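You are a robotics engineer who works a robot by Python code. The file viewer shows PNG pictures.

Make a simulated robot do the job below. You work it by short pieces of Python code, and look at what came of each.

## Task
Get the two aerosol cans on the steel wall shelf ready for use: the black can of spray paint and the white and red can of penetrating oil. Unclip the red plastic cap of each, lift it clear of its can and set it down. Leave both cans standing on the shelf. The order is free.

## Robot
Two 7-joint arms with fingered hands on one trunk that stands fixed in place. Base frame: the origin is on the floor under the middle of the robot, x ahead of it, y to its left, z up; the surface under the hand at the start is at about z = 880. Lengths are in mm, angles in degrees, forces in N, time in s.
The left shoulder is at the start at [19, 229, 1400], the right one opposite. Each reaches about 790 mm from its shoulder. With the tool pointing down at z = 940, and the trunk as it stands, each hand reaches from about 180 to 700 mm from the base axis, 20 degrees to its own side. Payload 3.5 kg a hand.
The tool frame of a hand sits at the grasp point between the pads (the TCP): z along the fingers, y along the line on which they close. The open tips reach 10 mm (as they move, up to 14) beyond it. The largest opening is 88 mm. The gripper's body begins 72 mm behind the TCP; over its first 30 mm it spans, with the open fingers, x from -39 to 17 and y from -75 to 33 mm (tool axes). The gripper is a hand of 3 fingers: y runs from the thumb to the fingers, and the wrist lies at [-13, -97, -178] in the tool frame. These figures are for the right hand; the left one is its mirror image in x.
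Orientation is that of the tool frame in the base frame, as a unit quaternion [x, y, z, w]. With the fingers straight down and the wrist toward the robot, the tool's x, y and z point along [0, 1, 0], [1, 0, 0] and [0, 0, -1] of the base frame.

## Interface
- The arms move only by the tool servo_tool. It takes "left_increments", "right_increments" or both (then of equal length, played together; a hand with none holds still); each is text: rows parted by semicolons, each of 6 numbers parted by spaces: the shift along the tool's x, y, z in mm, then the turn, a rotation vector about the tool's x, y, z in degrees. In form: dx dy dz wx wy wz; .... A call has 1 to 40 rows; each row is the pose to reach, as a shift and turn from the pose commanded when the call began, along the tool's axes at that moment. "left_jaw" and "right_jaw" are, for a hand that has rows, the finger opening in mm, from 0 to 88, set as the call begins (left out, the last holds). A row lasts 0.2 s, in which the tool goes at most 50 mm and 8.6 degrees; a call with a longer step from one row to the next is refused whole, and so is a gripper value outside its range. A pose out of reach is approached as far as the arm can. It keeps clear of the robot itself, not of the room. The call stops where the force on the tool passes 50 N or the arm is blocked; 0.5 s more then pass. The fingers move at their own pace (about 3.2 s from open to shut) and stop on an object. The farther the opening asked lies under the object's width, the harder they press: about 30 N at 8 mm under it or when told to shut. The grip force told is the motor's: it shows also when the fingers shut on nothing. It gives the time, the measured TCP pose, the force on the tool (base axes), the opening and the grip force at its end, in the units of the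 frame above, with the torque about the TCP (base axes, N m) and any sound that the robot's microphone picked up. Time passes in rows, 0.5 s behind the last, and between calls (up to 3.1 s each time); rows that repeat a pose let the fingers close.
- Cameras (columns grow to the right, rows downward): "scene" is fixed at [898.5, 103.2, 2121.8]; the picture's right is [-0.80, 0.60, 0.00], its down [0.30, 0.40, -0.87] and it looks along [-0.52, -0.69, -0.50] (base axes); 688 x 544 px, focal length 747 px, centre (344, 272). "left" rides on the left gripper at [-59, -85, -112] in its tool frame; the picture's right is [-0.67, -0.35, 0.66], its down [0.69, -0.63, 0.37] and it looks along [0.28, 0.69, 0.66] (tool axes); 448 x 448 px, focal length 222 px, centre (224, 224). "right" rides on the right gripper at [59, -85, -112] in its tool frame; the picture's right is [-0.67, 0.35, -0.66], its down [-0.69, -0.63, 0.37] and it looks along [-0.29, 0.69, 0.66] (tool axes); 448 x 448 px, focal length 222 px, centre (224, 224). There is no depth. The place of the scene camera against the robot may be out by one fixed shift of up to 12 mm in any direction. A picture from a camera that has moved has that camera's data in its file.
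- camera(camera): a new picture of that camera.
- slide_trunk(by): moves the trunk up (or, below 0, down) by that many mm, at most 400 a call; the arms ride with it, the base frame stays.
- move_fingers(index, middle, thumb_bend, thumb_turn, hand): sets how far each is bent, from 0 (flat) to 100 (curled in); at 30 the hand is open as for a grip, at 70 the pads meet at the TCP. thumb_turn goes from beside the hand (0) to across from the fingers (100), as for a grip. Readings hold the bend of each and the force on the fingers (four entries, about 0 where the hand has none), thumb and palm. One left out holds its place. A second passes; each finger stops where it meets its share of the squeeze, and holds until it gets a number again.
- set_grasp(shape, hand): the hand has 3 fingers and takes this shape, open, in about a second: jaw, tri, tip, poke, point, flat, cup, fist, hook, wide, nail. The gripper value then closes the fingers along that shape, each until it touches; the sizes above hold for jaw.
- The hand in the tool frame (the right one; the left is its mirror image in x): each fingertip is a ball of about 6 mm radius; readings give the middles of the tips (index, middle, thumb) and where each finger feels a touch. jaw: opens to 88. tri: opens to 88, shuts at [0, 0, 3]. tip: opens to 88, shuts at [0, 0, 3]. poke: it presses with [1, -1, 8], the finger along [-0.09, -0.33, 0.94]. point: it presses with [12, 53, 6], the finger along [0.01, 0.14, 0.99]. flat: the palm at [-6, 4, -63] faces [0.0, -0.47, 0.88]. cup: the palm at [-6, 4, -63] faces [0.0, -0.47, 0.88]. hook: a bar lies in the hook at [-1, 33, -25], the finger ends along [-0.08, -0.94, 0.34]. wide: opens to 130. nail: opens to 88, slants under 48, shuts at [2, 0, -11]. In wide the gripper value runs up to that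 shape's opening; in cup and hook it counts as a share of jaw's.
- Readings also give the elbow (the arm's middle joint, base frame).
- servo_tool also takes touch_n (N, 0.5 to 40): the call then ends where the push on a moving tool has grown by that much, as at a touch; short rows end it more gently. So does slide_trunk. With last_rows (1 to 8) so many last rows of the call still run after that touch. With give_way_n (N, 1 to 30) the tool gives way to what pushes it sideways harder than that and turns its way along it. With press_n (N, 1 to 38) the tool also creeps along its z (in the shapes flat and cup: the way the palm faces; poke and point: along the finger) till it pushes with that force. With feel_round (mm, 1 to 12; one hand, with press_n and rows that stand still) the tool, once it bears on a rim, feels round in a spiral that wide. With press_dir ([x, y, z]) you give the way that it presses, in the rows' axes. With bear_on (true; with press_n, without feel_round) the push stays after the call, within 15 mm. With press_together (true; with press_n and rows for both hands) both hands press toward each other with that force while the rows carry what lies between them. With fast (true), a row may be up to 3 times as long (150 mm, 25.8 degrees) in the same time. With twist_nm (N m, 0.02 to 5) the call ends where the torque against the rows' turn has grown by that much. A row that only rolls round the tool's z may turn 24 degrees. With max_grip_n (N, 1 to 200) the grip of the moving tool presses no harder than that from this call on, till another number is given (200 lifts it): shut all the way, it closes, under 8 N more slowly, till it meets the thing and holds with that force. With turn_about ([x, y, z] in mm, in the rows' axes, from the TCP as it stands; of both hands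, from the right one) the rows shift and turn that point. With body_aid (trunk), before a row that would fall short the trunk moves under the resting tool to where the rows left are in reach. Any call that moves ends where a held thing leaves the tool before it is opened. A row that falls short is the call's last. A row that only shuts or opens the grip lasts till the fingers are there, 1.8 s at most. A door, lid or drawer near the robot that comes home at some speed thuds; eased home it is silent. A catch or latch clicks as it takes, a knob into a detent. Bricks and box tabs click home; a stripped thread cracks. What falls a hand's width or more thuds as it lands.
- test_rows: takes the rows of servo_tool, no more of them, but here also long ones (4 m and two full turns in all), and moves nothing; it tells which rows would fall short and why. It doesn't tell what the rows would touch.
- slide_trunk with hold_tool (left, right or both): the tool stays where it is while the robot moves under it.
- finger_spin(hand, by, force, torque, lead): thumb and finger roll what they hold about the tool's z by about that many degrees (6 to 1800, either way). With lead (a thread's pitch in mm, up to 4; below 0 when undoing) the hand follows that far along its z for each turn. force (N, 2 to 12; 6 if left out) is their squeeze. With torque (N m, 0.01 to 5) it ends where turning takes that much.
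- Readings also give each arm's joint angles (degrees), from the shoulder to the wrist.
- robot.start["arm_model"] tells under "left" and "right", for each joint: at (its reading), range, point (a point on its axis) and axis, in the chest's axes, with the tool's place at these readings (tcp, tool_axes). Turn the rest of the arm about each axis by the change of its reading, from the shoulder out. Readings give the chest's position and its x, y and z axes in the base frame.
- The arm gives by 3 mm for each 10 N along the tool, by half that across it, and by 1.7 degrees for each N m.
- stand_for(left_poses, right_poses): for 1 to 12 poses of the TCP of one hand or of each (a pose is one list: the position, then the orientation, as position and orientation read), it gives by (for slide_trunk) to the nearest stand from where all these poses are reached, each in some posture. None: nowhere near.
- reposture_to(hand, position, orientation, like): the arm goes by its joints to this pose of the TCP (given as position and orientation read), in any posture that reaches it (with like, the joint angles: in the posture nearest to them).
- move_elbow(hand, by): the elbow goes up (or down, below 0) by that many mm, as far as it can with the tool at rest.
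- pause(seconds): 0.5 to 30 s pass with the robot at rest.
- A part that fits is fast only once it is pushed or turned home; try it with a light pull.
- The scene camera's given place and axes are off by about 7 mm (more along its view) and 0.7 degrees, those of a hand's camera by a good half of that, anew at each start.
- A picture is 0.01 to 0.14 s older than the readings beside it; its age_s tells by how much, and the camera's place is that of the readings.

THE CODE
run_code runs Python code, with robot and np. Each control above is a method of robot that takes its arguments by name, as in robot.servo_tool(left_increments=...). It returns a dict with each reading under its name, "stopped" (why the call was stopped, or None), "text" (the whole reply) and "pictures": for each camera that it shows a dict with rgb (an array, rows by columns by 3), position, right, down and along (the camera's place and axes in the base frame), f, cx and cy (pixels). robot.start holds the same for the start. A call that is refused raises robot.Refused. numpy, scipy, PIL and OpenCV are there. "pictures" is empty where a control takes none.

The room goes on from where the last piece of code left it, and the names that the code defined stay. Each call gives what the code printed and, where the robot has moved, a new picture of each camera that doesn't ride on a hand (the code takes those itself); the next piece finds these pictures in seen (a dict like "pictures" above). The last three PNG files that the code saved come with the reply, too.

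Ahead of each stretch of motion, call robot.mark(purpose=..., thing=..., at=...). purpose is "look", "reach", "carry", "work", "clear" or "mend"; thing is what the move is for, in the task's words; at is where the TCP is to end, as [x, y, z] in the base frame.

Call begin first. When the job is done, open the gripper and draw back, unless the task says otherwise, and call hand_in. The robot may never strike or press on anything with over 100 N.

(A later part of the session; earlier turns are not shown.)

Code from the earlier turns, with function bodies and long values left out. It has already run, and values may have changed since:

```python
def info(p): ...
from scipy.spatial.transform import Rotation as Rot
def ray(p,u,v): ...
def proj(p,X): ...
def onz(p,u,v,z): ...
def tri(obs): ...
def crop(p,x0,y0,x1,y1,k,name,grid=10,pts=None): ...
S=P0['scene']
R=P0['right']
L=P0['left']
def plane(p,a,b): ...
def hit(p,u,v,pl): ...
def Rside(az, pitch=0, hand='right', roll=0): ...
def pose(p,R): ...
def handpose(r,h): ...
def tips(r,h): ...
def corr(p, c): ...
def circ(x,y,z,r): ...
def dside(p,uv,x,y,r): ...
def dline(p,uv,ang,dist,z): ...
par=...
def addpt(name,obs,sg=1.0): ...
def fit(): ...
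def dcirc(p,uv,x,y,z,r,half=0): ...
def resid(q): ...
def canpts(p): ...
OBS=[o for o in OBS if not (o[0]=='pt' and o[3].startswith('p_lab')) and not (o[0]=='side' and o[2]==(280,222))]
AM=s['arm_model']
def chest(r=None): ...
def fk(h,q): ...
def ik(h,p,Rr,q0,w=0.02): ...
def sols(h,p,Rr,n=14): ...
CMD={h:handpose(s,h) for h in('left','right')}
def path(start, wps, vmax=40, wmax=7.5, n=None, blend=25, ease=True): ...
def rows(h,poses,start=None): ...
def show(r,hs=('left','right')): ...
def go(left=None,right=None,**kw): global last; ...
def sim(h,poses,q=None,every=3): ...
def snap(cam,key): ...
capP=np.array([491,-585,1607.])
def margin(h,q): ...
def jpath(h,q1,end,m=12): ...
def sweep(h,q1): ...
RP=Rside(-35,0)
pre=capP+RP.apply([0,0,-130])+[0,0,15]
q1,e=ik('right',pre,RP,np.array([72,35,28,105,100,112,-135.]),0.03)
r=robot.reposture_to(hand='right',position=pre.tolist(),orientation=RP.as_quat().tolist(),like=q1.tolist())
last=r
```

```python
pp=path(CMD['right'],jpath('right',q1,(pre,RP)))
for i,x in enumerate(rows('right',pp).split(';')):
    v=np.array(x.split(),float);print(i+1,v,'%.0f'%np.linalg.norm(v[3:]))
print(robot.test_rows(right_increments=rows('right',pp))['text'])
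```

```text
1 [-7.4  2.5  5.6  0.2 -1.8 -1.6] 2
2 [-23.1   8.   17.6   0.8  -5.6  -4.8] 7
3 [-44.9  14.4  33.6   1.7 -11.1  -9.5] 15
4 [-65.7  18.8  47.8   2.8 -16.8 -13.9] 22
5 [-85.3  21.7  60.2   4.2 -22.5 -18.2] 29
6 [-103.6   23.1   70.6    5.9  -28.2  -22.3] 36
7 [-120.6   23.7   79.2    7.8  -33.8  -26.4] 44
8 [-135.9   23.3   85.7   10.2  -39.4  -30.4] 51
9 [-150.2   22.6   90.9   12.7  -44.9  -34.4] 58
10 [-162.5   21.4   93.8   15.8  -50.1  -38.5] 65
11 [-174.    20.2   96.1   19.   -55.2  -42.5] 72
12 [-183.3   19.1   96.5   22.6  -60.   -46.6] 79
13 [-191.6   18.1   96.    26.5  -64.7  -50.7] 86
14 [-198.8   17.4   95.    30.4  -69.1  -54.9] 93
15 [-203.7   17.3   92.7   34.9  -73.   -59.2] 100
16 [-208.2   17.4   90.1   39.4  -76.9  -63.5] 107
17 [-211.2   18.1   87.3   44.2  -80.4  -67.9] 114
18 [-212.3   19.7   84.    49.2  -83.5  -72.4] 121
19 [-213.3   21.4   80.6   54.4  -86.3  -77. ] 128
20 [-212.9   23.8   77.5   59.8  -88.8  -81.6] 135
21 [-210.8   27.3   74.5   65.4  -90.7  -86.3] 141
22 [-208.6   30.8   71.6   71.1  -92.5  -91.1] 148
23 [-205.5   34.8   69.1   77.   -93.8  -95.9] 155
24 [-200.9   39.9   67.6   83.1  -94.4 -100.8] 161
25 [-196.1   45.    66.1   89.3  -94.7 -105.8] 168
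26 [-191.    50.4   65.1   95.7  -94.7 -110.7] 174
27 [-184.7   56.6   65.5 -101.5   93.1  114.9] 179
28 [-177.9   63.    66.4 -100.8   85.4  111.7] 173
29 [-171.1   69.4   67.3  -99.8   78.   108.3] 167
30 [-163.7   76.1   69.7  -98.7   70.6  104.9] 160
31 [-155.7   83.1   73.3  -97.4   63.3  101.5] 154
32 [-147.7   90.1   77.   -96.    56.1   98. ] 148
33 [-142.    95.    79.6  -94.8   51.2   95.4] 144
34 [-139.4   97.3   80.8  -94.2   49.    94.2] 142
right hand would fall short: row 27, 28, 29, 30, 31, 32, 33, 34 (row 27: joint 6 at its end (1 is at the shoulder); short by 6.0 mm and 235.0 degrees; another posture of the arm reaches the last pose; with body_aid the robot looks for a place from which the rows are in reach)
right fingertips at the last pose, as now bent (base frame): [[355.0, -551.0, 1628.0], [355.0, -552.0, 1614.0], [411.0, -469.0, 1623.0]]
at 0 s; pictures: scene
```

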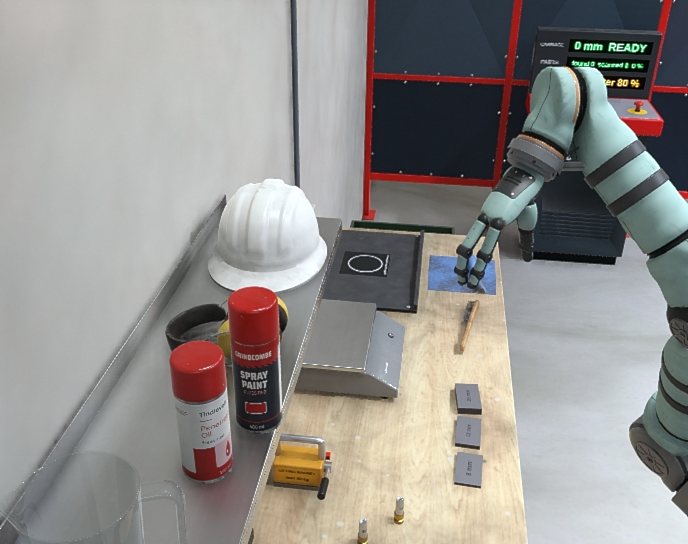

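```python
def rows(h,poses,start=None):
    p0,R0=start or CMD[h];out=[];prev=np.zeros(3)
    for p,Rr in poses:
        v=np.degrees((R0.inv()*Rr).as_rotvec());a=np.linalg.norm(v)
        if a>1e-6:
            v2=v*(a-360)/a
            if np.linalg.norm(v2-prev)<np.linalg.norm(v-prev): v=v2
        prev=v;out.append(' '.join('%.2f'%x for x in np.r_[R0.inv().apply(np.array(p,float)-p0),v]))
    return '; '.join(out)
def test(**k):
    t=robot.test_rows(**{h+'_increments':rows(h,p) for h,p in k.items()})['text'];print(t.split('\n')[0] if len(k)==1 else t)
test(right=pp)
w=jpath('right',q1,(pre,RP))
A=[(capP,RP),(capP+[0,0,60],RP),([560,-420,1660],Rside(-25)),([690,-410,1465],Rside(-20)),([560,-420,1590],Rside(-45)),([592,-546,1588],Rside(-45)),([592,-546,1650],Rside(-45)),([642,-469,1460],Rside(-30))]
B=[(capP,RP),(capP-[0,0,70],RP),([460,-480,1550],Rside(-20)),([500,-300,1400],Rside(20)),([450,-180,1300],Rside(45)),([520,-350,1500],Rside(0)),([592,-546,1520],Rside(-45))]
test(right=w+A);test(right=w+B)
```

```text
every row is in reach
every row is in reach
every row is in reach
at 0 s; pictures: scene
```

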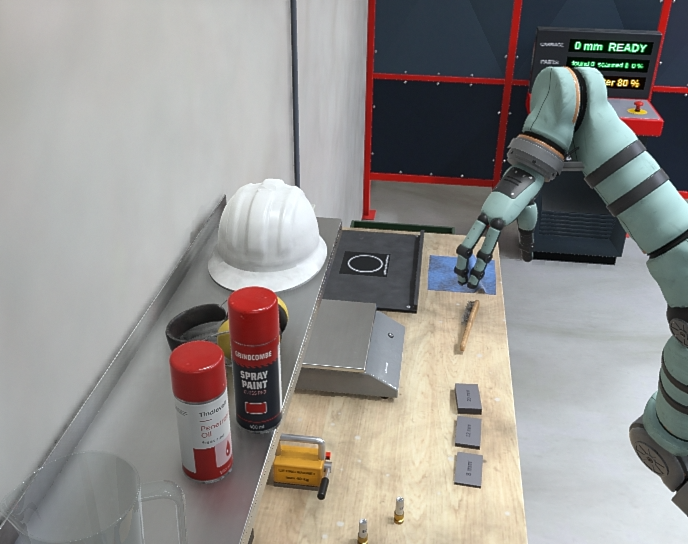

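```python
p0=CMD['right'][0]
w2=[(p0+(pre-p0)*(i+1)/len(w),x[1]) for i,x in enumerate(w)]
pp2=path(CMD['right'],w2,wmax=8.2)
t=[robot.test_rows(right_increments=rows('right',x))['text'].split('\n')[0] for x in (pp2,w2+A,w2+B)];print(t,len(pp2))
if all('every row' in x for x in t):
    robot.mark(purpose='reach',thing='red cap of the black can of spray paint',at=capP.tolist())
    r1=go(right=pp2,right_jaw=88)
    R1=snap('right','R1');S1=snap('scene','S1')
    crop(R1,0,0,448,448,2,'a.png',20,pts=canpts(corr(R1,par['right'])))
```

```text
["right hand would fall short: row 13, 14, 15, 16, 17, 18, 19, 20, 21, 22, 23, 24, 25, 26, 27, 28, 29, 30, 31 (row 13: the arm would meet the robot's body; short by 8.0 mm and 10.0 degrees; another posture of the arm reaches the last pose; with body_aid the robot looks for a place from which the rows are in reach)", "right hand would fall short: row 6, 7, 8, 9, 10, 11, 12, 15, 16, 17, 18 (row 6: the arm would meet the robot's body; short by 4.0 mm and 6.0 degrees; another posture of the arm reaches the last pose; with body_aid the robot looks for a place from which the rows are in reach)", "right hand would fall short: row 6, 7, 8, 9, 10, 11, 12, 15, 16, 17, 18, 19 (row 6: the arm would meet the robot's body; short by 4.0 mm and 6.0 degrees; another posture of the arm reaches the last pose; with body_aid the robot looks for a place from which the rows are in reach)"] 31
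at 0 s; pictures: scene
```

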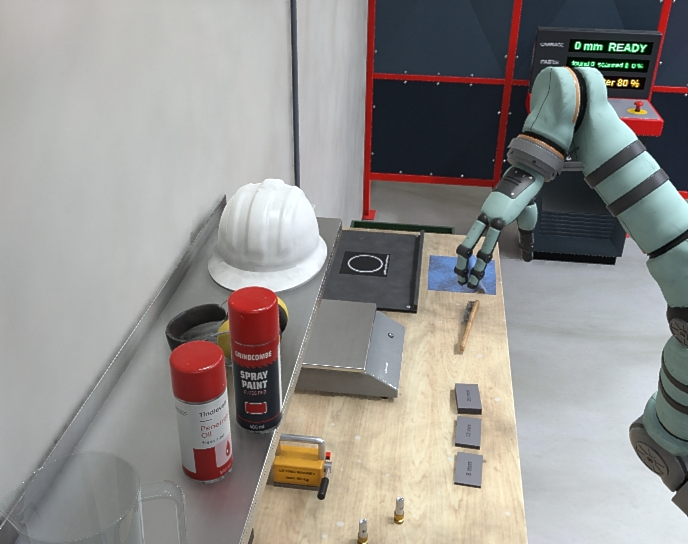

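```python
qa=np.array(last['right_joint angles'])
for t in (0.5,0.7):
    qm=qa+(q1-qa)*t;a,b,pts=fk('right',qm);print(t,qm,a,np.degrees((b*CMD['right'][1].inv()).magnitude()),pts[3])
    qm2,e=ik('right',a,b,np.r_[q1[:4],qm[4:]],0.03);print(' lower',qm2,e,fk('right',qm2)[2][3],sweep('right',qm2))
    sim('right',path((a,b),[(pre,RP),(capP,RP)]),qm2,every=6)
print('servo only');q=sim('right',pp,every=11);q=sim('right',path((pre,RP),A),q,every=4)
```

```text
0.5 [114.   23.8  56.9  88.5  45.9 133.6 -38. ] [ 302.8 -569.  1607.7] 92.05877424402986 [ 293.1 -248.7 1535.9]
 lower [108.7  27.9  50.2  88.2  42.5 147.8 -47.5] 0.021331429337717298 [ 299.7 -274.6 1517.1] dev 23 sink 3 mincan 189
0 [ 304.2 -568.  1608. ] [108.2  27.5  49.9  88.3  42.6 147.  -48.6] e0.0 elb [ 301.2 -272.8 1514.5]
6 [ 329.1 -550.1 1612.3] [ 98.2  20.1  43.4  93.5  47.9 130.5 -69.4] e0.0 elb [ 323.8 -248.6 1455.6]
12 [ 355.3 -531.4 1616.9] [ 85.8  15.5  36.3 103.8  62.1 112.  -95.5] e0.0 elb [ 332.5 -242.9 1384.1]
18 [ 381.5 -512.6 1621.5] [  76.5   15.7   32.7  114.2   84.6   98.6 -130.9] e0.0 elb [ 328.3 -257.2 1335.3]
23 [ 491. -585. 1607.] [  72.7   26.4   33.2   88.2   98.3   84.1 -108.2] e0.0 elb [ 317.7 -316.8 1333.4]
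0.7 [ 96.4  25.4  43.6  99.   62.5 125.9 -77.5] [ 312.2 -583.2 1628.5] 140.2122316066109 [ 321.2 -278.4 1453.7]
 lower [ 92.5  30.1  38.7  98.8  61.2 136.3 -82.1] 0.012081787389692419 [ 318.5 -305.1 1441.3] dev 37 sink 24 mincan 179
0 [ 314.1 -581.3 1628.3] [ 91.8  29.7  38.3  99.2  61.6 135.6 -83.3] e0.0 elb [ 319.4 -304.3 1437.6]
6 [ 346.9 -548.3 1625.4] [  80.7   25.8   31.3  107.1   70.8  123.2 -105.9] e0.0 elb [ 325.4 -300.2 1374.3]
12 [ 381.8 -513.9 1622.2] [  71.2   26.1   25.2  114.2   85.9  112.9 -133.6] e0.0 elb [ 317.2 -313.7 1325.9]
17 [ 491. -585. 1607.] [  68.2   35.    23.7   87.9  102.5   94.7 -106. ] e0.0 elb [ 301.3 -359.5 1328.4]
servo only
0 [ 289.6 -378.6 1697.2] [156.6  20.1  89.7  62.6   6.5 150.8  58.8] e0.0 elb [ 137.2 -190.5 1675.3]
11 [ 306.4 -554.5 1606.3] [144.6  16.6  92.2  85.4  34.3  93.2   3.4] e0.0 elb [ 197.5 -182.2 1639.5]
22 [ 322.1 -576.7 1633.7] [144.    4.  100.8 103.1  43.7  42.9 -47.8] e0.0 elb [ 202.7 -119.9 1614. ]
33 [ 384.5 -510.4 1622. ] [147.4  -7.4 117.4 116.3  35.1  -0.1 -77.6] e0.0 elb [ 186.   -63.7 1590.1]
0 [ 395.1 -517.9 1620.5] [145.3  -6.1 116.9 114.   35.5   0.2 -77.1] e0.0 elb [ 195.9  -71.4 1587.8]
4 [ 491.  -585.  1635.4] [126.8   7.3 106.8  85.1  35.3  13.9 -73.1] e0.1 elb [ 272.7 -156.3 1552.4]
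8 [ 539.8 -468.4 1662.1] [128.9  -4.4 104.7  82.   32.   26.1 -72.4] e0.0 elb [ 256.5  -97.9 1537.7]
12 [ 618.5 -415.5 1572.2] [115.6 -11.2 101.7  77.5  34.3  26.8 -59.8] e0.0 elb [ 282.   -85.4 1465.3]
16 [ 669.  -411.6 1485.2] [ 99.3 -10.3  91.1  66.1  30.5  34.5 -44.2] e0.0 elb [ 306.8 -112.3 1394.1]
20 [ 565.5 -430.1 1587. ] [107.9 -10.3  85.7  70.1  14.8  58.1 -54.4] e0.1 elb [ 295.5  -98.5 1438.7]
24 [ 592.  -546.  1622.7] [107.6  13.9  85.6  45.   15.2  58.5 -52.6] e0.1 elb [ 316.8 -216.2 1480.5]
28 [ 623.  -498.3 1532.2] [101.7  -0.9  90.1  63.7  24.8  41.  -47.1] e0.1 elb [ 319.  -152.9 1423.3]
31 [ 642. -469. 1460.] [ 95.4  -8.1  91.1  70.   29.6  32.5 -41. ] e0.0 elb [ 313.4 -128.5 1378.7]
at 0 s; pictures: none, as the robot has not moved
```

```python
qm=qa+(q1-qa)*0.65;a,b,_=fk('right',qm)
robot.mark(purpose='reach',thing='red cap of the black can of spray paint',at=capP.tolist())
r=robot.reposture_to(hand='right',position=a.tolist(),orientation=b.as_quat().tolist(),like=qm.tolist());last=r;r1=r
show(r);CMD['right']=handpose(r,'right')
R1=snap('right','R1');S1=snap('scene','S1')
crop(R1,0,0,448,448,2,'a.png',20,pts=canpts(corr(R1,par['right'])))
print(a,np.degrees((b*CMD['right'][1].inv()).as_rotvec()))
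test(right=[(pre,RP)]+A);test(right=[(pre,RP)]+B)
```

```text
Traceback (most recent call last):
  File "code22", line 4, in <module>
    r=robot.reposture_to(hand='right',position=a.tolist(),orientation=b.as_quat().tolist(),like=qm.tolist());last=r;r1=r
Refused: it found no way there; nothing moved
at 0 s; pictures: scene
```

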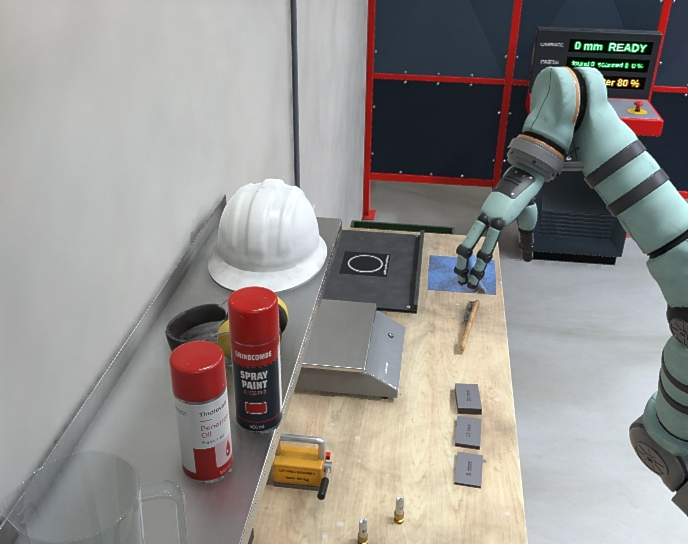

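```python
def segd(p,a,b):
    t=np.clip((p-a)@(b-a)/((b-a)@(b-a)),0,1);return np.linalg.norm(p-a-t*(b-a))
def camd(h,q):
    a,b,pts=fk(h,q);c=a+b.apply([59 if h=='right' else -59,-85,-112]);return segd(c,pts[4],pts[5])
print([round(camd('right',qa+(q1-qa)*t)) for t in np.linspace(0,1,21)])
for j6 in (100,120,140,160):
    print(j6,[(j7,round(camd('right',np.r_[qa[:5],j6,j7]))) for j7 in range(-170,171,34)])
print('left',camd('left',np.array(last['left_joint angles'])))
```

```text
[28, 23, 29, 41, 54, 66, 77, 86, 93, 97, 98, 98, 98, 98, 98, 98, 98, 98, 98, 98, 98]
100 [(-170, 98), (-136, 98), (-102, 98), (-68, 98), (-34, 98), (0, 98), (34, 87), (68, 71), (102, 73), (136, 90), (170, 98)]
120 [(-170, 98), (-136, 98), (-102, 98), (-68, 98), (-34, 98), (0, 93), (34, 70), (68, 50), (102, 64), (136, 89), (170, 98)]
140 [(-170, 98), (-136, 98), (-102, 98), (-68, 98), (-34, 97), (0, 79), (34, 47), (68, 34), (102, 65), (136, 91), (170, 98)]
160 [(-170, 98), (-136, 98), (-102, 98), (-68, 98), (-34, 88), (0, 59), (34, 21), (68, 40), (102, 76), (136, 95), (170, 98)]
left 97.96682107155976
at 0 s; pictures: none, as the robot has not moved
```

```python
import time
from scipy.optimize import minimize
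AX={h:np.array([np.array(a)/np.linalg.norm(a) for a in AM[h]['axis']]) for h in AM};PT={h:np.array(AM[h]['point']) for h in AM}
KK={h:[np.array([[0,-a[2],a[1]],[a[2],0,-a[0]],[-a[1],a[0],0]]) for a in AX[h]] for h in AM}
def fkj(h,q):
    c,C=chest();Rm=C.copy();t=c.copy();P_=np.zeros((7,3));A_=np.zeros((7,3));d=np.radians(q-AM[h]['at'])
    for i in range(7):
        p=PT[h][i];P_[i]=Rm@p+t;A_[i]=Rm@AX[h][i];K=KK[h][i]
        Ri=np.eye(3)+np.sin(d[i])*K+(1-np.cos(d[i]))*K@K
        t=Rm@(p-Ri@p)+t;Rm=Rm@Ri
    x=Rm@np.array(AM[h]['tcp'])+t
    return x,Rm@np.array(AM[h]['tool_axes']).T,P_,np.r_[np.cross(A_,x-P_).T/300,A_.T]
def track(h,ps,Ms,q):
    out=[];el=[]
    for p,M in zip(ps,Ms):
        for k in range(2):
            x,Rm,P_,J=fkj(h,q);E=M@Rm.T
            e=np.r_[(p-x)/300,.5*np.array([E[2,1]-E[1,2],E[0,2]-E[2,0],E[1,0]-E[0,1]])]
            q=q+np.degrees(J.T@np.linalg.solve(J@J.T+1e-4*np.eye(6),e))
        out.append(q);el.append(P_[3])
    return np.array(out),np.array(el)
N=24;w0=jpath('right',q1,(pre,RP),N);bp=np.array([x[0] for x in w0]);bR=Rot.concatenate([x[1] for x in w0]);tt=np.arange(1,N+1)/N
Bs=np.stack([np.sin(np.pi*tt),np.sin(2*np.pi*tt)],1)
def mk(x):
    x=x.reshape(2,6);d=Bs@x;return bp+d[:,:3]*50,Rot.from_rotvec(d[:,3:]*.2)*bR
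def cost(x,v=False):
    ps,Rs=mk(x);Q,el=track('right',ps,Rs.as_matrix(),qa.copy())
    L_=np.linalg.norm(np.diff(np.r_[[p0],ps],axis=0),axis=1).sum();Ra=Rot.concatenate([CMD['right'][1],Rs]);W=np.degrees((Ra[1:]*Ra[:-1].inv()).magnitude()).sum()
    dc=np.linalg.norm(ps[:,:2]-capP[:2],axis=1).min()
    c=L_/40+W/8+max(el[-1,2]-1380,0)/10+max(Q[:,5].max()-158,0)+max(128-dc,0)/2+max(el[:,1].max()+175,0)/5+max(1570-ps[:,2].min(),0)/3+max(abs(Q[-1,6]+130)-25,0)/5
    if v: print(L_,W,dc);print(np.c_[ps,Q,el][::2]);print(Q[-1],el[-1])
    return c
t0=time.time();o=minimize(cost,np.zeros(12),method='Powell',options=dict(maxfev=2500));print(time.time()-t0,o.fun);cost(o.x,True)
```

```text
17.04141926765442 40.4681015401288
271.28137949301174 269.484819819667 128.66789898723928
[[ 306.4 -393.7 1690.4  149.    17.4   79.9   66.3   17.5  145.6   59.3  170.1 -179.  1656.8]
 [ 339.9 -435.7 1667.7  133.2   14.    65.4   73.8   37.3  131.1   59.4  236.2 -175.  1604.6]
 [ 365.7 -468.9 1649.   119.1   11.4   56.1   78.9   50.1  116.6   59.6  283.3 -177.2 1544. ]
 [ 383.5 -490.  1635.6  106.7    8.6   49.8   82.7   56.9  102.5   56.1  311.9 -179.3 1481.5]
 [ 393.8 -498.  1628.4   95.4    5.3   45.3   87.9   61.3   88.6   46.7  325.5 -178.9 1418.7]
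 [ 397.6 -495.4 1627.4   85.1    1.7   42.1   95.7   67.1   73.8   30.6  326.1 -176.8 1358.6]
 [ 396.7 -486.6 1631.6   76.9   -1.4   40.7  105.2   77.7   59.     7.1  318.1 -175.  1310.7]
 [ 393.3 -477.3 1638.9   71.8   -2.4   40.4  113.7   94.1   49.9  -25.1  310.9 -177.8 1283.4]
 [ 389.4 -472.5 1646.    68.7    0.8   38.4  119.4  107.4   52.9  -58.   310.2 -197.9 1271.7]
 [ 386.4 -475.3 1649.5   68.8    4.6   36.8  121.7  109.8   61.4  -83.8  314.3 -216.2 1277.9]
 [ 384.8 -486.  1645.8   72.7    6.2   37.   120.9  103.6   70.3 -105.3  321.3 -217.5 1300.4]
 [ 384.5 -502.  1632.6   79.2    6.2   39.6  117.7   93.1   78.7 -125.2  327.6 -207.5 1334.2]]
[  82.9    6.2   41.9  115.5   87.7   82.7 -135.3] [ 329.4 -201.6 1353.6]
at 0 s; pictures: none, as the robot has not moved
```

```python
def handballs(op=88,h='right'):
    y=op/2+6;B_=[]
    def seg(a,b,r0,r1,n=5):
        for t in np.linspace(0,1,n): B_.append(np.r_[np.array(a)*(1-t)+np.array(b)*t,r0+(r1-r0)*t])
    k=(y+50)/2
    seg([5,y,3],[10,k+2,-30],7,9);seg([10,k+2,-30],[12,22,-68],9,11)
    seg([-9,y,3],[-13,k+2,-30],7,9);seg([-13,k+2,-30],[-14,22,-68],9,11)
    seg([0,-y,2],[0,-k+8,-40],7,12);seg([0,-k+8,-40],[0,-28,-85],12,19)
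    seg([-5,10,-78],[-10,-35,-112],22,32);seg([-13,-55,-125],[-13,-97,-178],42,45)
    B_=np.array(B_)
    if h=='left': B_[:,0]*=-1
    return B_
def clear(poses,can,op=88,top=None,h='right'):
    x,y,r_,z1,z2=par[can] if isinstance(can,str) else can;z2=top or z2;B_=handballs(op,h);out=[]
    for p,Rr in poses:
        X=np.array(p)+Rr.apply(B_[:,:3]);dr=np.linalg.norm(X[:,:2]-[x,y],axis=1)-r_;dz=X[:,2]-z2
        out.append((np.where(dz>0,np.hypot(np.maximum(dr,0),dz),dr)-B_[:,3]).min())
    return np.array(out)
ps,Rs=mk(o.x);w3=[(ps[i],Rs[i]) for i in range(N)]
pp3=path(CMD['right'],w3,wmax=8.2);print(len(pp3),clear(pp3,'paint').min(),clear(pp3,'oil').min())
t=[robot.test_rows(right_increments=rows('right',x))['text'].split('\n')[0] for x in (pp3,w3+A,w3+B)];print(t)
if all('every row' in x for x in t[:2]) and clear(pp3,'paint').min()>35:
    robot.mark(purpose='reach',thing='red cap of the black can of spray paint',at=capP.tolist())
    r1=go(right=pp3,right_jaw=88)
    R1=snap('right','R1');S1=snap('scene','S1')
    crop(R1,0,0,448,448,2,'a.png',20,pts=canpts(corr(R1,par['right'])))
```

```text
35 43.984131969991495 106.83925931514034
['every row is in reach', 'every row is in reach', 'every row is in reach']
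right err [-0.4 -0.5 -1.4] [-0.1 -0.1  0.2]
t 7.5 stopped None []
right position=[384.1, -510.9, 1620.6] contact_force=[0.3, 0.9, 0.0] ft_torque=[0.0, 0.03, 0.0] grip_width=87.7 grip_force=0.2 finger forces=[0.1, 0.1, 0.0, 0.0, 0.0, 0.1] fingertips=[[5.3, 48.1, 1.4], [-8.8, 50.3, 2.9], [-0.1, -50.3, 1.3]] joint angles=[74.0, 19.3, 30.0, 115.9, 87.7, 102.9, -136.9] elbow=[325.9, -280.3, 1329.7]
at 8 s; pictures: scene, a.png
```

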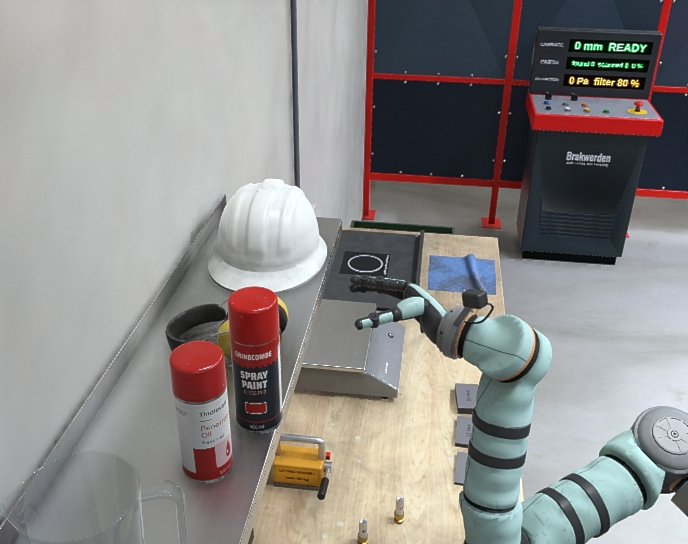

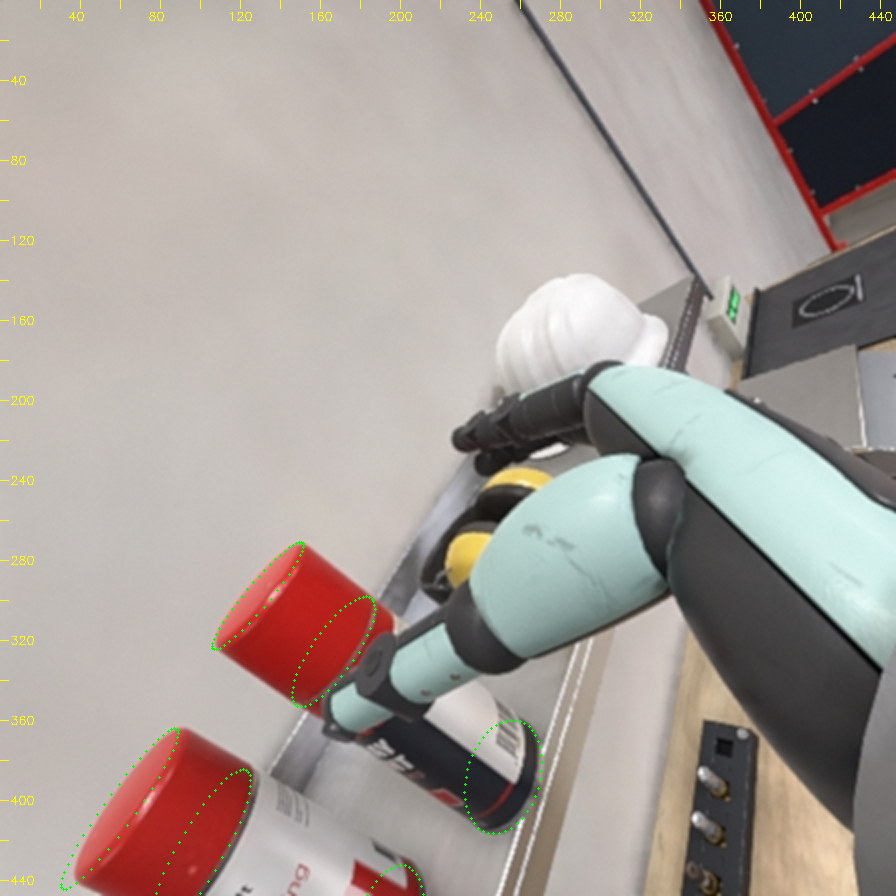

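```python
crop(R1,20,250,300,448,4,'a.png')
crop(S1,335,260,445,345,8,'b.png',pts=proj(corr(S1,par['scene']),tips(r1,'right')))
crop(S1,0,420,290,544,4,'c.png')
```

```text
at 8 s; pictures: a.png, b.png, c.png
```

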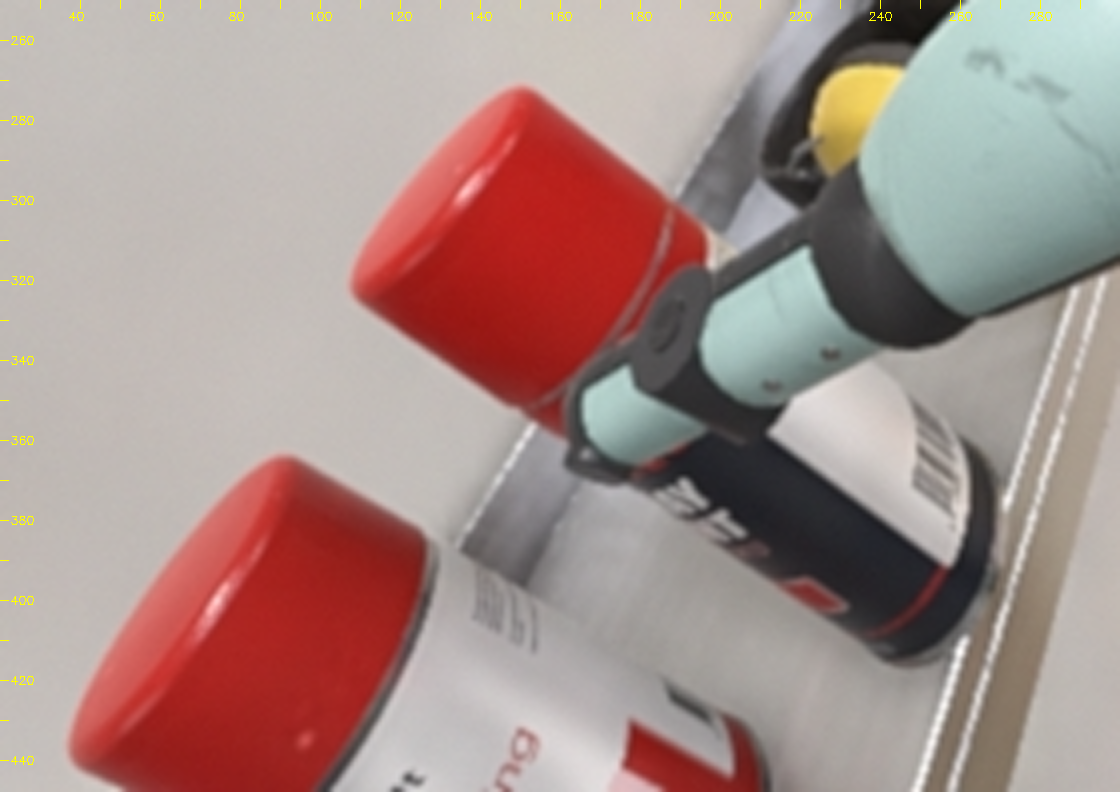

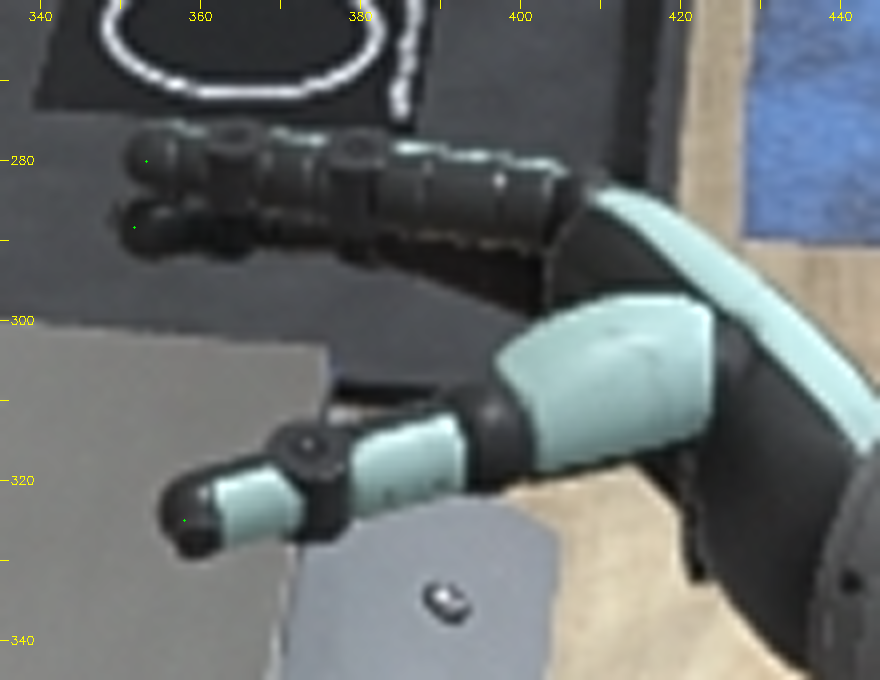

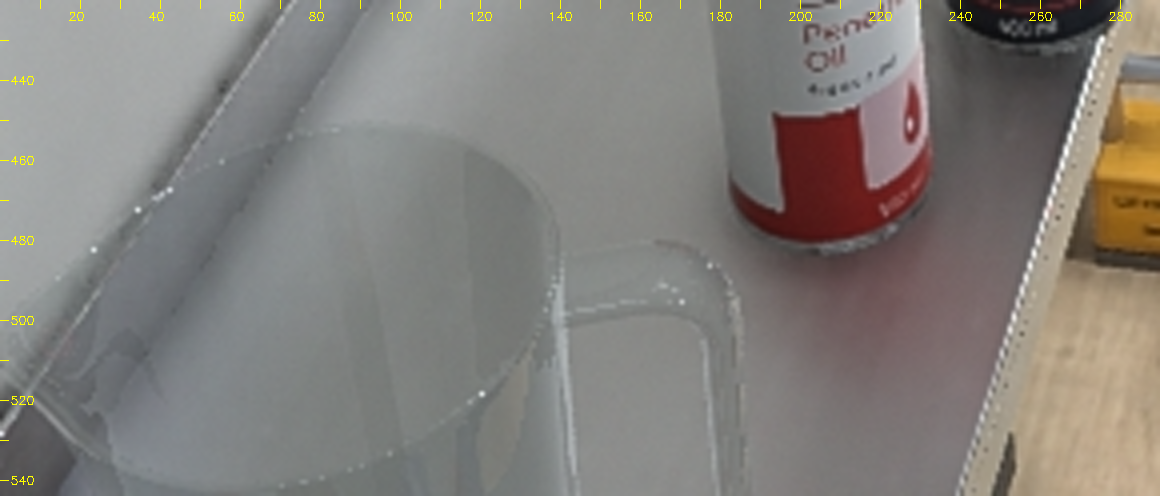

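```python
c=lambda X,Y:(20+X/4,250+Y/4)
for xy in [(560,113),(660,194),(400,323),(500,394),(700,528),(850,635)]: OBS.append(('side','R1',c(*xy),'paint',.7))
for xy in [(340,480),(410,521),(105,782),(700,697)]: OBS.append(('side','R1',c(*xy),'oil',.7))
OBS+=[('top','R1',c(420,167),'paint',.7),('seam','R1',c(648,277),'paint',.7),('seam','R1',c(555,398),'paint',.7),('base','R1',c(960,634),'paint',1),
      ('top','R1',c(160,572),'oil',.7),('seam','R1',c(398,648),'oil',.7),('seam','R1',c(340,752),'oil',.7),('base','R1',c(772,780),'oil',1)]
for X,uv in zip(tips(r1,'right'),[(354.5,280),(353.3,288.3),(359.3,324.5)]): OBS.append(('known','S1',uv,X,1.0))
fit()
Sc=corr(S,par['scene']);Rc=corr(R,par['right']);Lc=corr(L,par['left']);R1c=corr(R1,par['right'])
zs=par['zs'][0];an=np.radians(par['ang'][0]);nn=np.array([np.cos(an),np.sin(an),0]);tn=np.array([-nn[1],nn[0],0])
nt=lambda X:np.array([X@nn,X@tn,X[2]]);xyz=lambda n,t,z:nn*n+tn*t+[0,0,z]
print('edge lines',[nt(onz(R1c,*c(*xy),zs)) for xy in[(918,790),(952,790),(1075,292),(1103,280)]])
print('jug rim',tri([(Sc,80,496),(Rc,277,156)]),nt(tri([(Sc,80,496),(Rc,277,156)])[0]))
for z in (1580,1600): print('handle',nt(onz(Sc,183,497,z)),nt(onz(Sc,140,490,z)))
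print('jug base',[nt(onz(Rc,*uv,zs)) for uv in[(227,180),(245,198)]],[nt(onz(Lc,*uv,zs)) for uv in[(349,41),(385,27),(368,36)]])
print('muff',tri([(Rc,288,380),(R1c,259,243)]),tri([(Rc,280,337),(R1c,238,278)]))
crop(R1,20,250,300,448,4,'a.png',pts=canpts(R1c))
crop(R,200,110,310,220,8,'b.png');crop(L,300,0,448,90,6,'c.png')
```

```text
scene [10.45, -0.13, -10.62, 0.04, 0.77, -0.35] +- [4.9 4.1 4.9 0.3 0.3 0.2]
right [0.99, -3.24, 5.66, -0.08, -0.03, 0.07] +- [1.  1.  1.8 0.2 0.2 0.2]
left [-1.13, 2.88, 1.39, -0.09, -0.11, -0.07] +- [1.1 1.2 2.4 0.3 0.3 0.3]
oil [593.72, -549.32, 31.94, 1562.66, 1607.85] +- [1.5 1.5 0.3 1.2 1.2]
paint [492.75, -587.51, 31.13, 1577.77, 1630.59] +- [1.  1.5 0.3 1.1 1.1]
zs [1433.18] +- [1.9]
ang [-45.18] +- [0.4]
edge [738.96, 1427.93] +- [3. 7.]
bench [299.59, 995.52, 879.71] +- [4.2 8.1 5.9]
p_bc [972.1, -416.23, 898.26] +- [29.2  9.5 35.6]
p_sc [985.18, -52.3, 1435.47] +- [26.1  6.7 13.3]
p_cool [957.8, -237.56, 1651.73] +- [20.   3.5  5.2]
p_cab1 [1137.34, -219.05, 990.99] +- [45.8  6.3 41.4]
p_cab2 [827.39, 100.82, 982.41] +- [26.8 15.  37.2]
res [ 0.4  0.2  0.4  0.1 -0.1  0.   0.2  0.   0.3 -0.3 -0.4 -1.5  0.1  0.4 -0.5  0.4  0.3 -0.4  0.1  0.2  0.2 -0.1  0.1  0.1  0.1 -0.1 -0.1 -0.1 -0.1
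  0.1 -0.  -0.1 -0.1  0.  -0.2 -0.3 -0.2  0.2  0.   0.2  0.7  0.5  0.5 -0.3 -0.4  0.4  0.  -0.1 -0.4 -0.8 -0.3 -0.5 -0.2  0.3 -0.1  0.3 -0.3  0.
 -0.7  0.8 -0.3  0.3 -0.2 -0.4  0.3  0.1 -0.3 -0.5 -0.3  0.1 -0.3 -0.2 -0.1 -1.  -0.2 -0.5  0.8  0.   0.3  0.1 -0.   0.6 -0.7  1.1  0.1  0.1 -0.2
 -0.   0.8 -0.1  0.1 -0.4  0.1 -0.1  0.3  1.3 -0.  -1.1  0.1  1.3 -0.6  0.3 -1.1  1.4 -0.2 -0.1  0.2 -0.4  1.   0.3 -0.3 -0.3 -0.2 -0. ]
edge lines [array([ 736. ,  -12.7, 1433.2]), array([ 725.5,  -17.2, 1433.2]), array([ 736.1, -153. , 1433.2]), array([ 726. , -158.5, 1433.2])]
jug rim (array([ 776.3, -449.2, 1579.9]), [array([-1.3, -2.4]), array([-1. , -0.1])]) [ 865.9  233.9 1579.9]
handle [ 765.   223.7 1580. ] [ 809.1  221.  1580. ]
handle [ 757.1  241.7 1600. ] [ 799.6  239.2 1600. ]
jug base [array([ 821.5,  235.3, 1433.2]), array([ 882.8,  184.6, 1433.2])] [array([ 844.8,  271.8, 1433.2]), array([ 826.3,  202.4, 1433.2]), array([ 826.6,  233. , 1433.2])]
muff (array([ 367.6, -735.8, 1498.4]), [array([ 3.6, -2.4]), array([4.9, 0.6])]) (array([ 424.5, -682.9, 1503.8]), [array([ 2.7, -2.1]), array([4.6, 0.3])])
at 8 s; pictures: a.png, b.png, c.png
```

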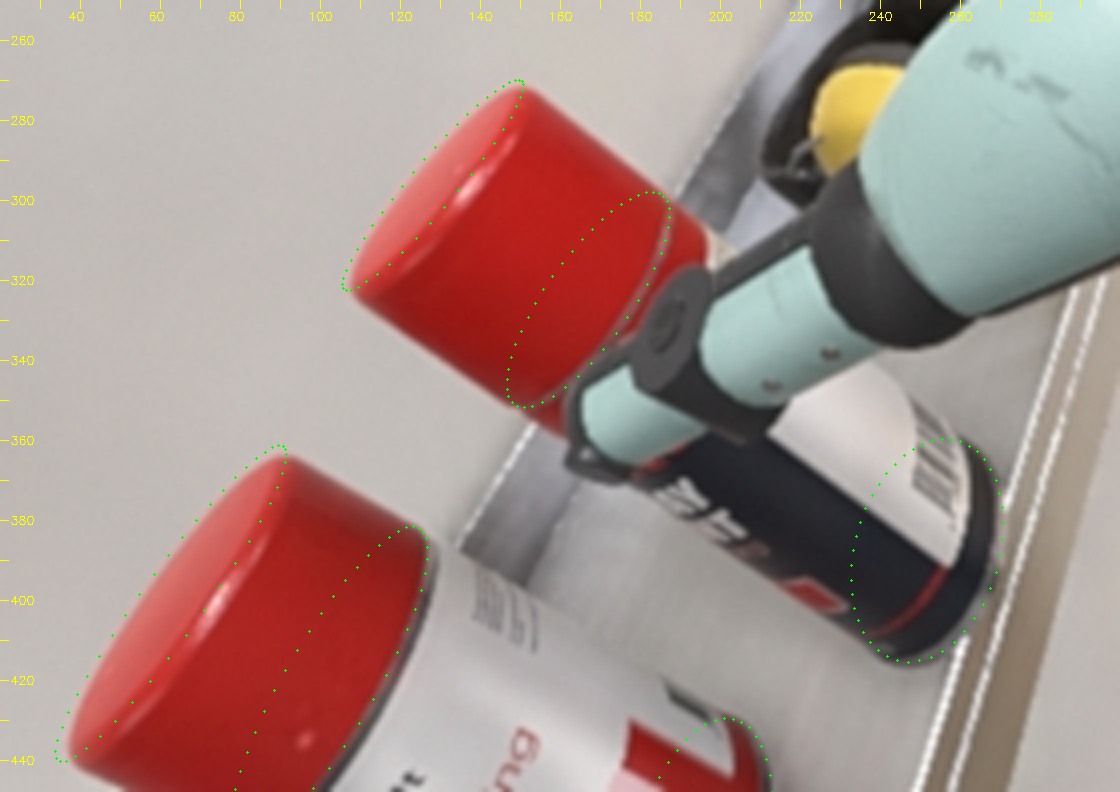

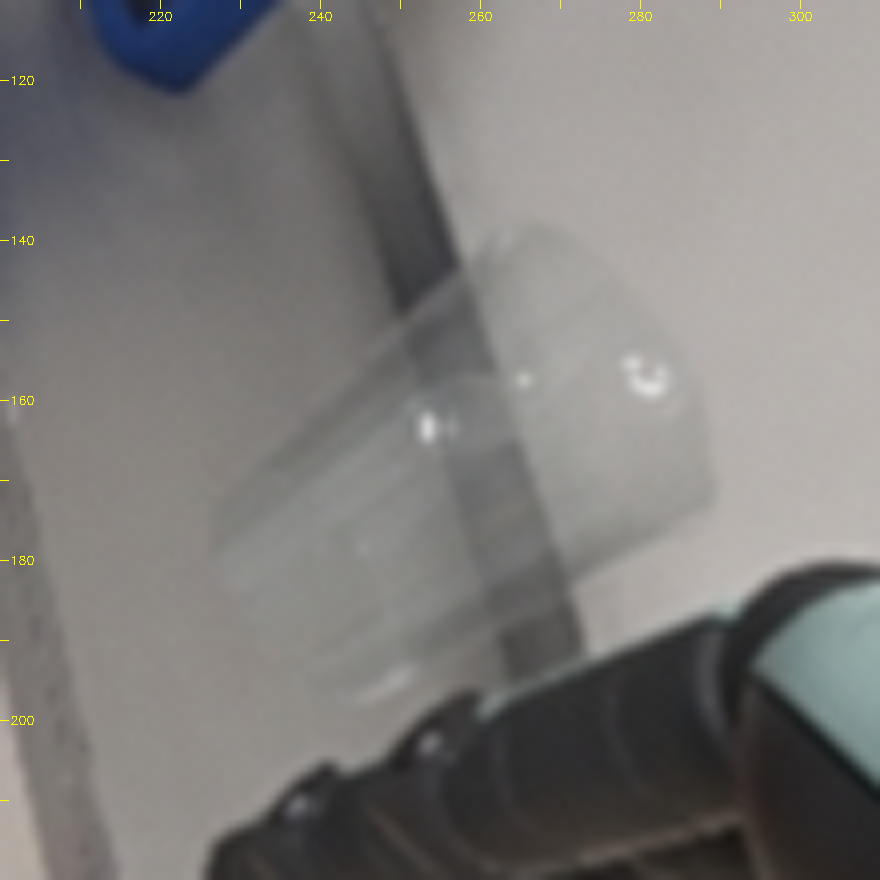

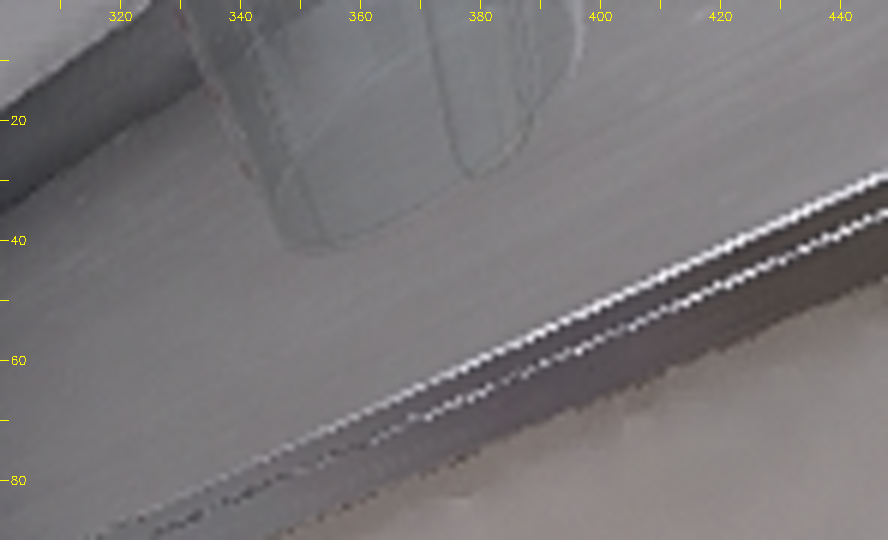

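```python
cP=np.r_[par['paint'][:2],1607.]
g=cP+RP.apply([0,0,3])
pp=path(CMD['right'],[(g+RP.apply([0,0,-50]),RP),(g,RP)],vmax=22)
print(clear(pp,'paint'),clear(pp,'oil').min())
robot.mark(purpose='reach',thing='red cap of the black can of spray paint',at=g.tolist())
r2=go(right=pp)
R2=snap('right','R2');S2=snap('scene','S2')
crop(R2,0,0,448,448,2,'a.png',20,pts=canpts(corr(R2,par['right'])))
crop(S2,150,240,380,500,4,'b.png',pts=proj(Sc,tips(r2,'right')))
```

```text
[94.8 82.5 65.4 49.2 34.4 22.  13.8 10.1  8.1] 29.248240237236608
right err [-3.4  0.3  0.9] [-0.  -0.1  0.1]
t 10.5 stopped None []
right position=[491.8, -588.9, 1607.9] contact_force=[0.0, 0.2, 0.6] ft_torque=[-0.03, 0.02, -0.01] grip_width=87.7 grip_force=0.1 finger forces=[0.1, 0.0, 0.1, 0.0, 0.1, 0.1] fingertips=[[5.3, 48.1, 1.4], [-8.8, 50.3, 2.9], [-0.1, -50.3, 1.3]] joint angles=[71.0, 30.1, 29.6, 88.1, 100.4, 88.1, -107.7] elbow=[309.0, -335.8, 1334.0]
at 10 s; pictures: scene, a.png, b.png
```

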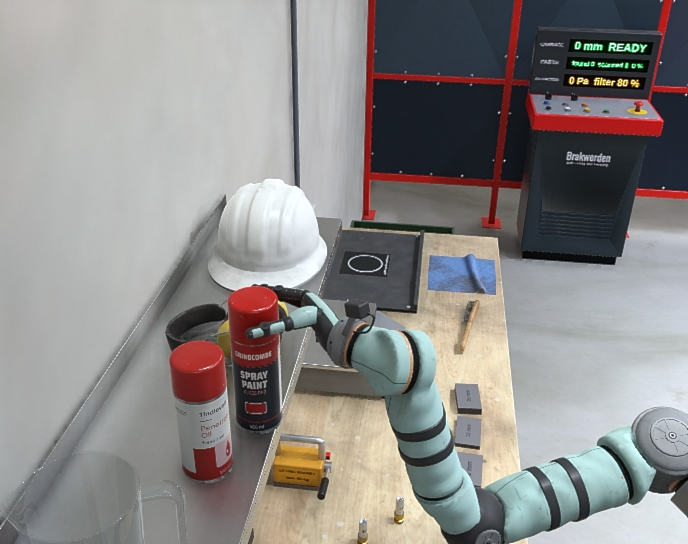

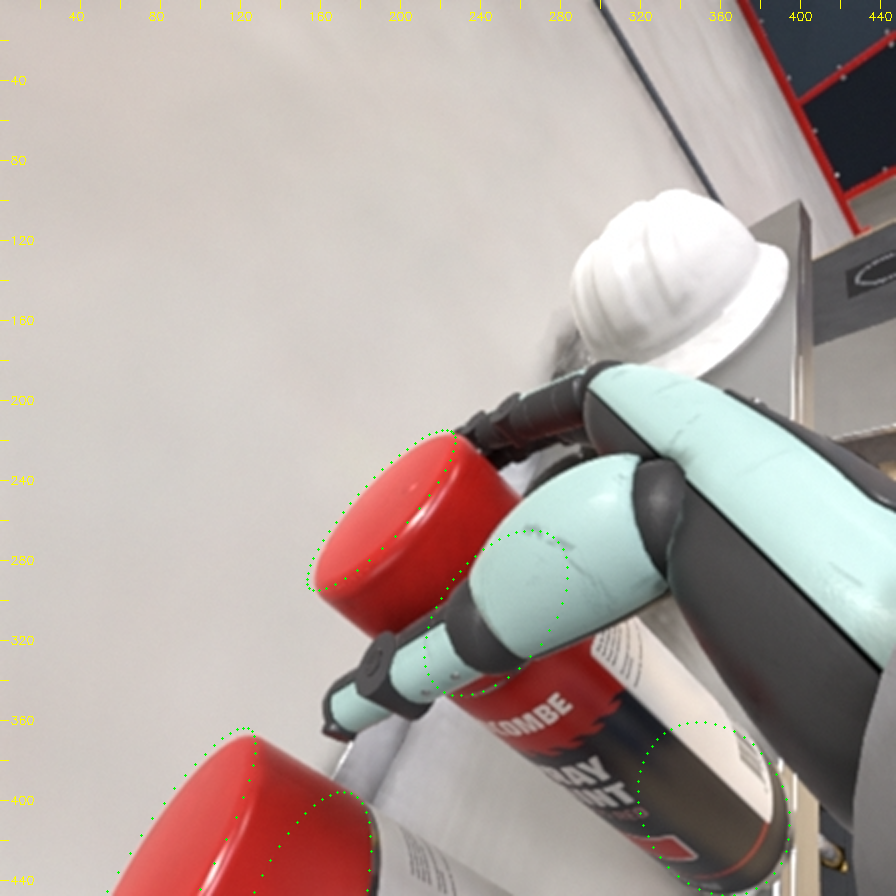

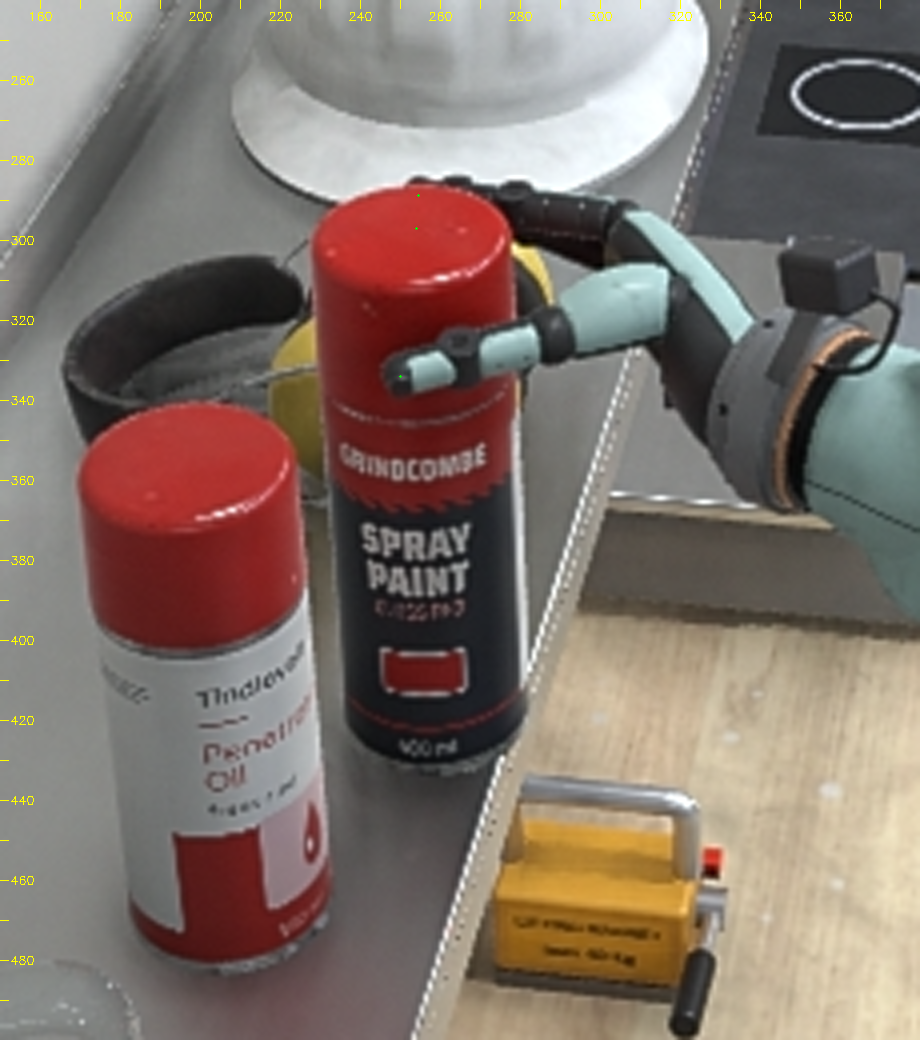

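```python
rr=robot.camera(camera='right');print(rr['text'][:600]); print(r2['text'])
g2=CMD['right'][0]+[2.5,0,0]
robot.mark(purpose='work',thing='red cap of the black can of spray paint',at=g2.tolist())
r3=go(right=[(g2,RP)]*7,right_jaw=50)
print(r3['text'])
R3=snap('right','R3');S3=snap('scene','S3')
crop(R3,0,0,448,448,2,'a.png',20,pts=canpts(corr(R3,par['right'])))
crop(S3,150,240,380,500,4,'b.png',pts=canpts(Sc))
```

```text
taken
clock: 10.5
left_position: [344.0, -12.0, 1701.8]
left_orientation: [0.707, 0.707, 0.001, -0.001]
left_contact_force: [0.0, 0.3, 0.7]
left_ft_torque: [0.0, 0.0, -0.03]
left_grip_width: 87.8
left_grip_force: 0.1
left_shape: jaw
left_bend: [30.0, 30.0, 30.0, 97.0]
left_finger forces: [0.0, 0.1, 0.0, 0.0, 0.0, 0.1]
left_fingertips: [[-4.6, 49.2, 2.0], [9.7, 49.4, 2.5], [0.0, -49.6, 0.9]]
left_joint angles: [153.7, 26.3, -78.2, 34.5, 164.1, -146.7, 103.9]
left_elbow: [145.8, 167.7, 1667.3]
right_position: [491.8, -588.9, 1607.9]
right_orientation: [0.674, -0.212, 0.675, 0.212]
right_contact_force: [0.0, 0.2, 0.6]
right_ft_torque: [-0.03, 0.02, -0.01]
right_grip_width: 87.7
right_grip_force: 0.1
right_shape: jaw
right_bend: [30.0, 30.0, 30.0, 97.0]
right_finger forces: [0.1, 0.0, 0.1, 0.0, 0.1, 0.1]
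right_fingertips: [[5.3, 48.1, 1.4], [-8.8, 50.3, 2.9], [-0.1, -50.3, 1.3]]
right_joint angles: [71.0, 30.1, 29.6, 88.1, 100.4, 88.1, -107.7]
right_elbow: [309.0, -335.8, 1334.0]
right joints allow a turn about the tool's z of: [280.0, -140.0]
trunk travel left (down, up): [-436.0, 18.0]
chest position: [-26.2, -1.8, 1364.4]
chest axes: [[1.0, 0.0, -0.0033], [0.0, 1.0, 0.0014], [0.0033, -0.0014, 1.0]]
right err [-2.9 -0.8  1.3] [-0.  -0.1  0.1]
t 12.4 stopped None []
right position=[494.8, -590.0, 1608.3] contact_force=[0.4, -0.3, 0.2] ft_torque=[0.0, -0.01, 0.01] grip_width=55.6 grip_force=22.0 finger forces=[16.1, 7.9, 0.0, 0.1, 23.8, 0.0] fingertips=[[5.0, 34.6, 3.7], [-9.3, 36.3, 3.7], [-0.5, -34.9, 3.1]] joint angles=[71.2, 30.1, 29.5, 87.5, 100.3, 87.9, -107.2] elbow=[311.2, -335.0, 1333.2]
clock: 12.4
left_position: [344.1, -12.1, 1701.8]
left_orientation: [0.707, 0.707, 0.001, -0.001]
left_contact_force: [-0.3, -0.4, -0.5]
left_mean force: [-0.12, -0.21, 0.07]
left_ft_torque: [0.02, -0.01, 0.04]
left_grip_width: 87.8
left_grip_force: 0.1
left_shape: jaw
left_bend: [30.0, 30.0, 30.0, 97.0]
left_finger forces: [0.0, 0.1, 0.0, 0.0, 0.0, 0.0]
left_fingertips: [[-4.6, 49.2, 2.0], [9.7, 49.4, 2.5], [0.0, -49.6, 0.9]]
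left_joint angles: [153.7, 26.3, -78.3, 34.6, 164.2, -146.7, 103.9]
left_elbow: [145.8, 167.7, 1667.3]
right_position: [494.8, -590.0, 1608.3]
right_orientation: [0.674, -0.212, 0.675, 0.212]
right_contact_force: [0.4, -0.3, 0.2]
right_mean force: [0.26, -0.36, 0.36]
right_ft_torque: [0.0, -0.01, 0.01]
right_grip_width: 55.6
right_grip_force: 22.0
right_shape: jaw
right_bend: [43.0, 43.0, 49.0, 99.0]
right_finger forces: [16.1, 7.9, 0.0, 0.1, 23.8, 0.0]
right_fingertips: [[5.0, 34.6, 3.7], [-9.3, 36.3, 3.7], [-0.5, -34.9, 3.1]]
right_touch: [[5.4, 33.4, 1.9], [-8.9, 33.1, 2.3], [-0.2, -31.7, -0.8]]
right_joint angles: [71.2, 30.1, 29.5, 87.5, 100.3, 87.9, -107.2]
right_elbow: [311.2, -335.0, 1333.2]
right joints allow a turn about the tool's z of: [270.0, -140.0]
trunk travel left (down, up): [-436.0, 18.0]
chest position: [-26.1, -1.9, 1364.4]
chest axes: [[1.0, 0.0, -0.0034], [0.0, 1.0, 0.0014], [0.0034, -0.0014, 1.0]]
at 12 s; pictures: scene, a.png, b.png
```

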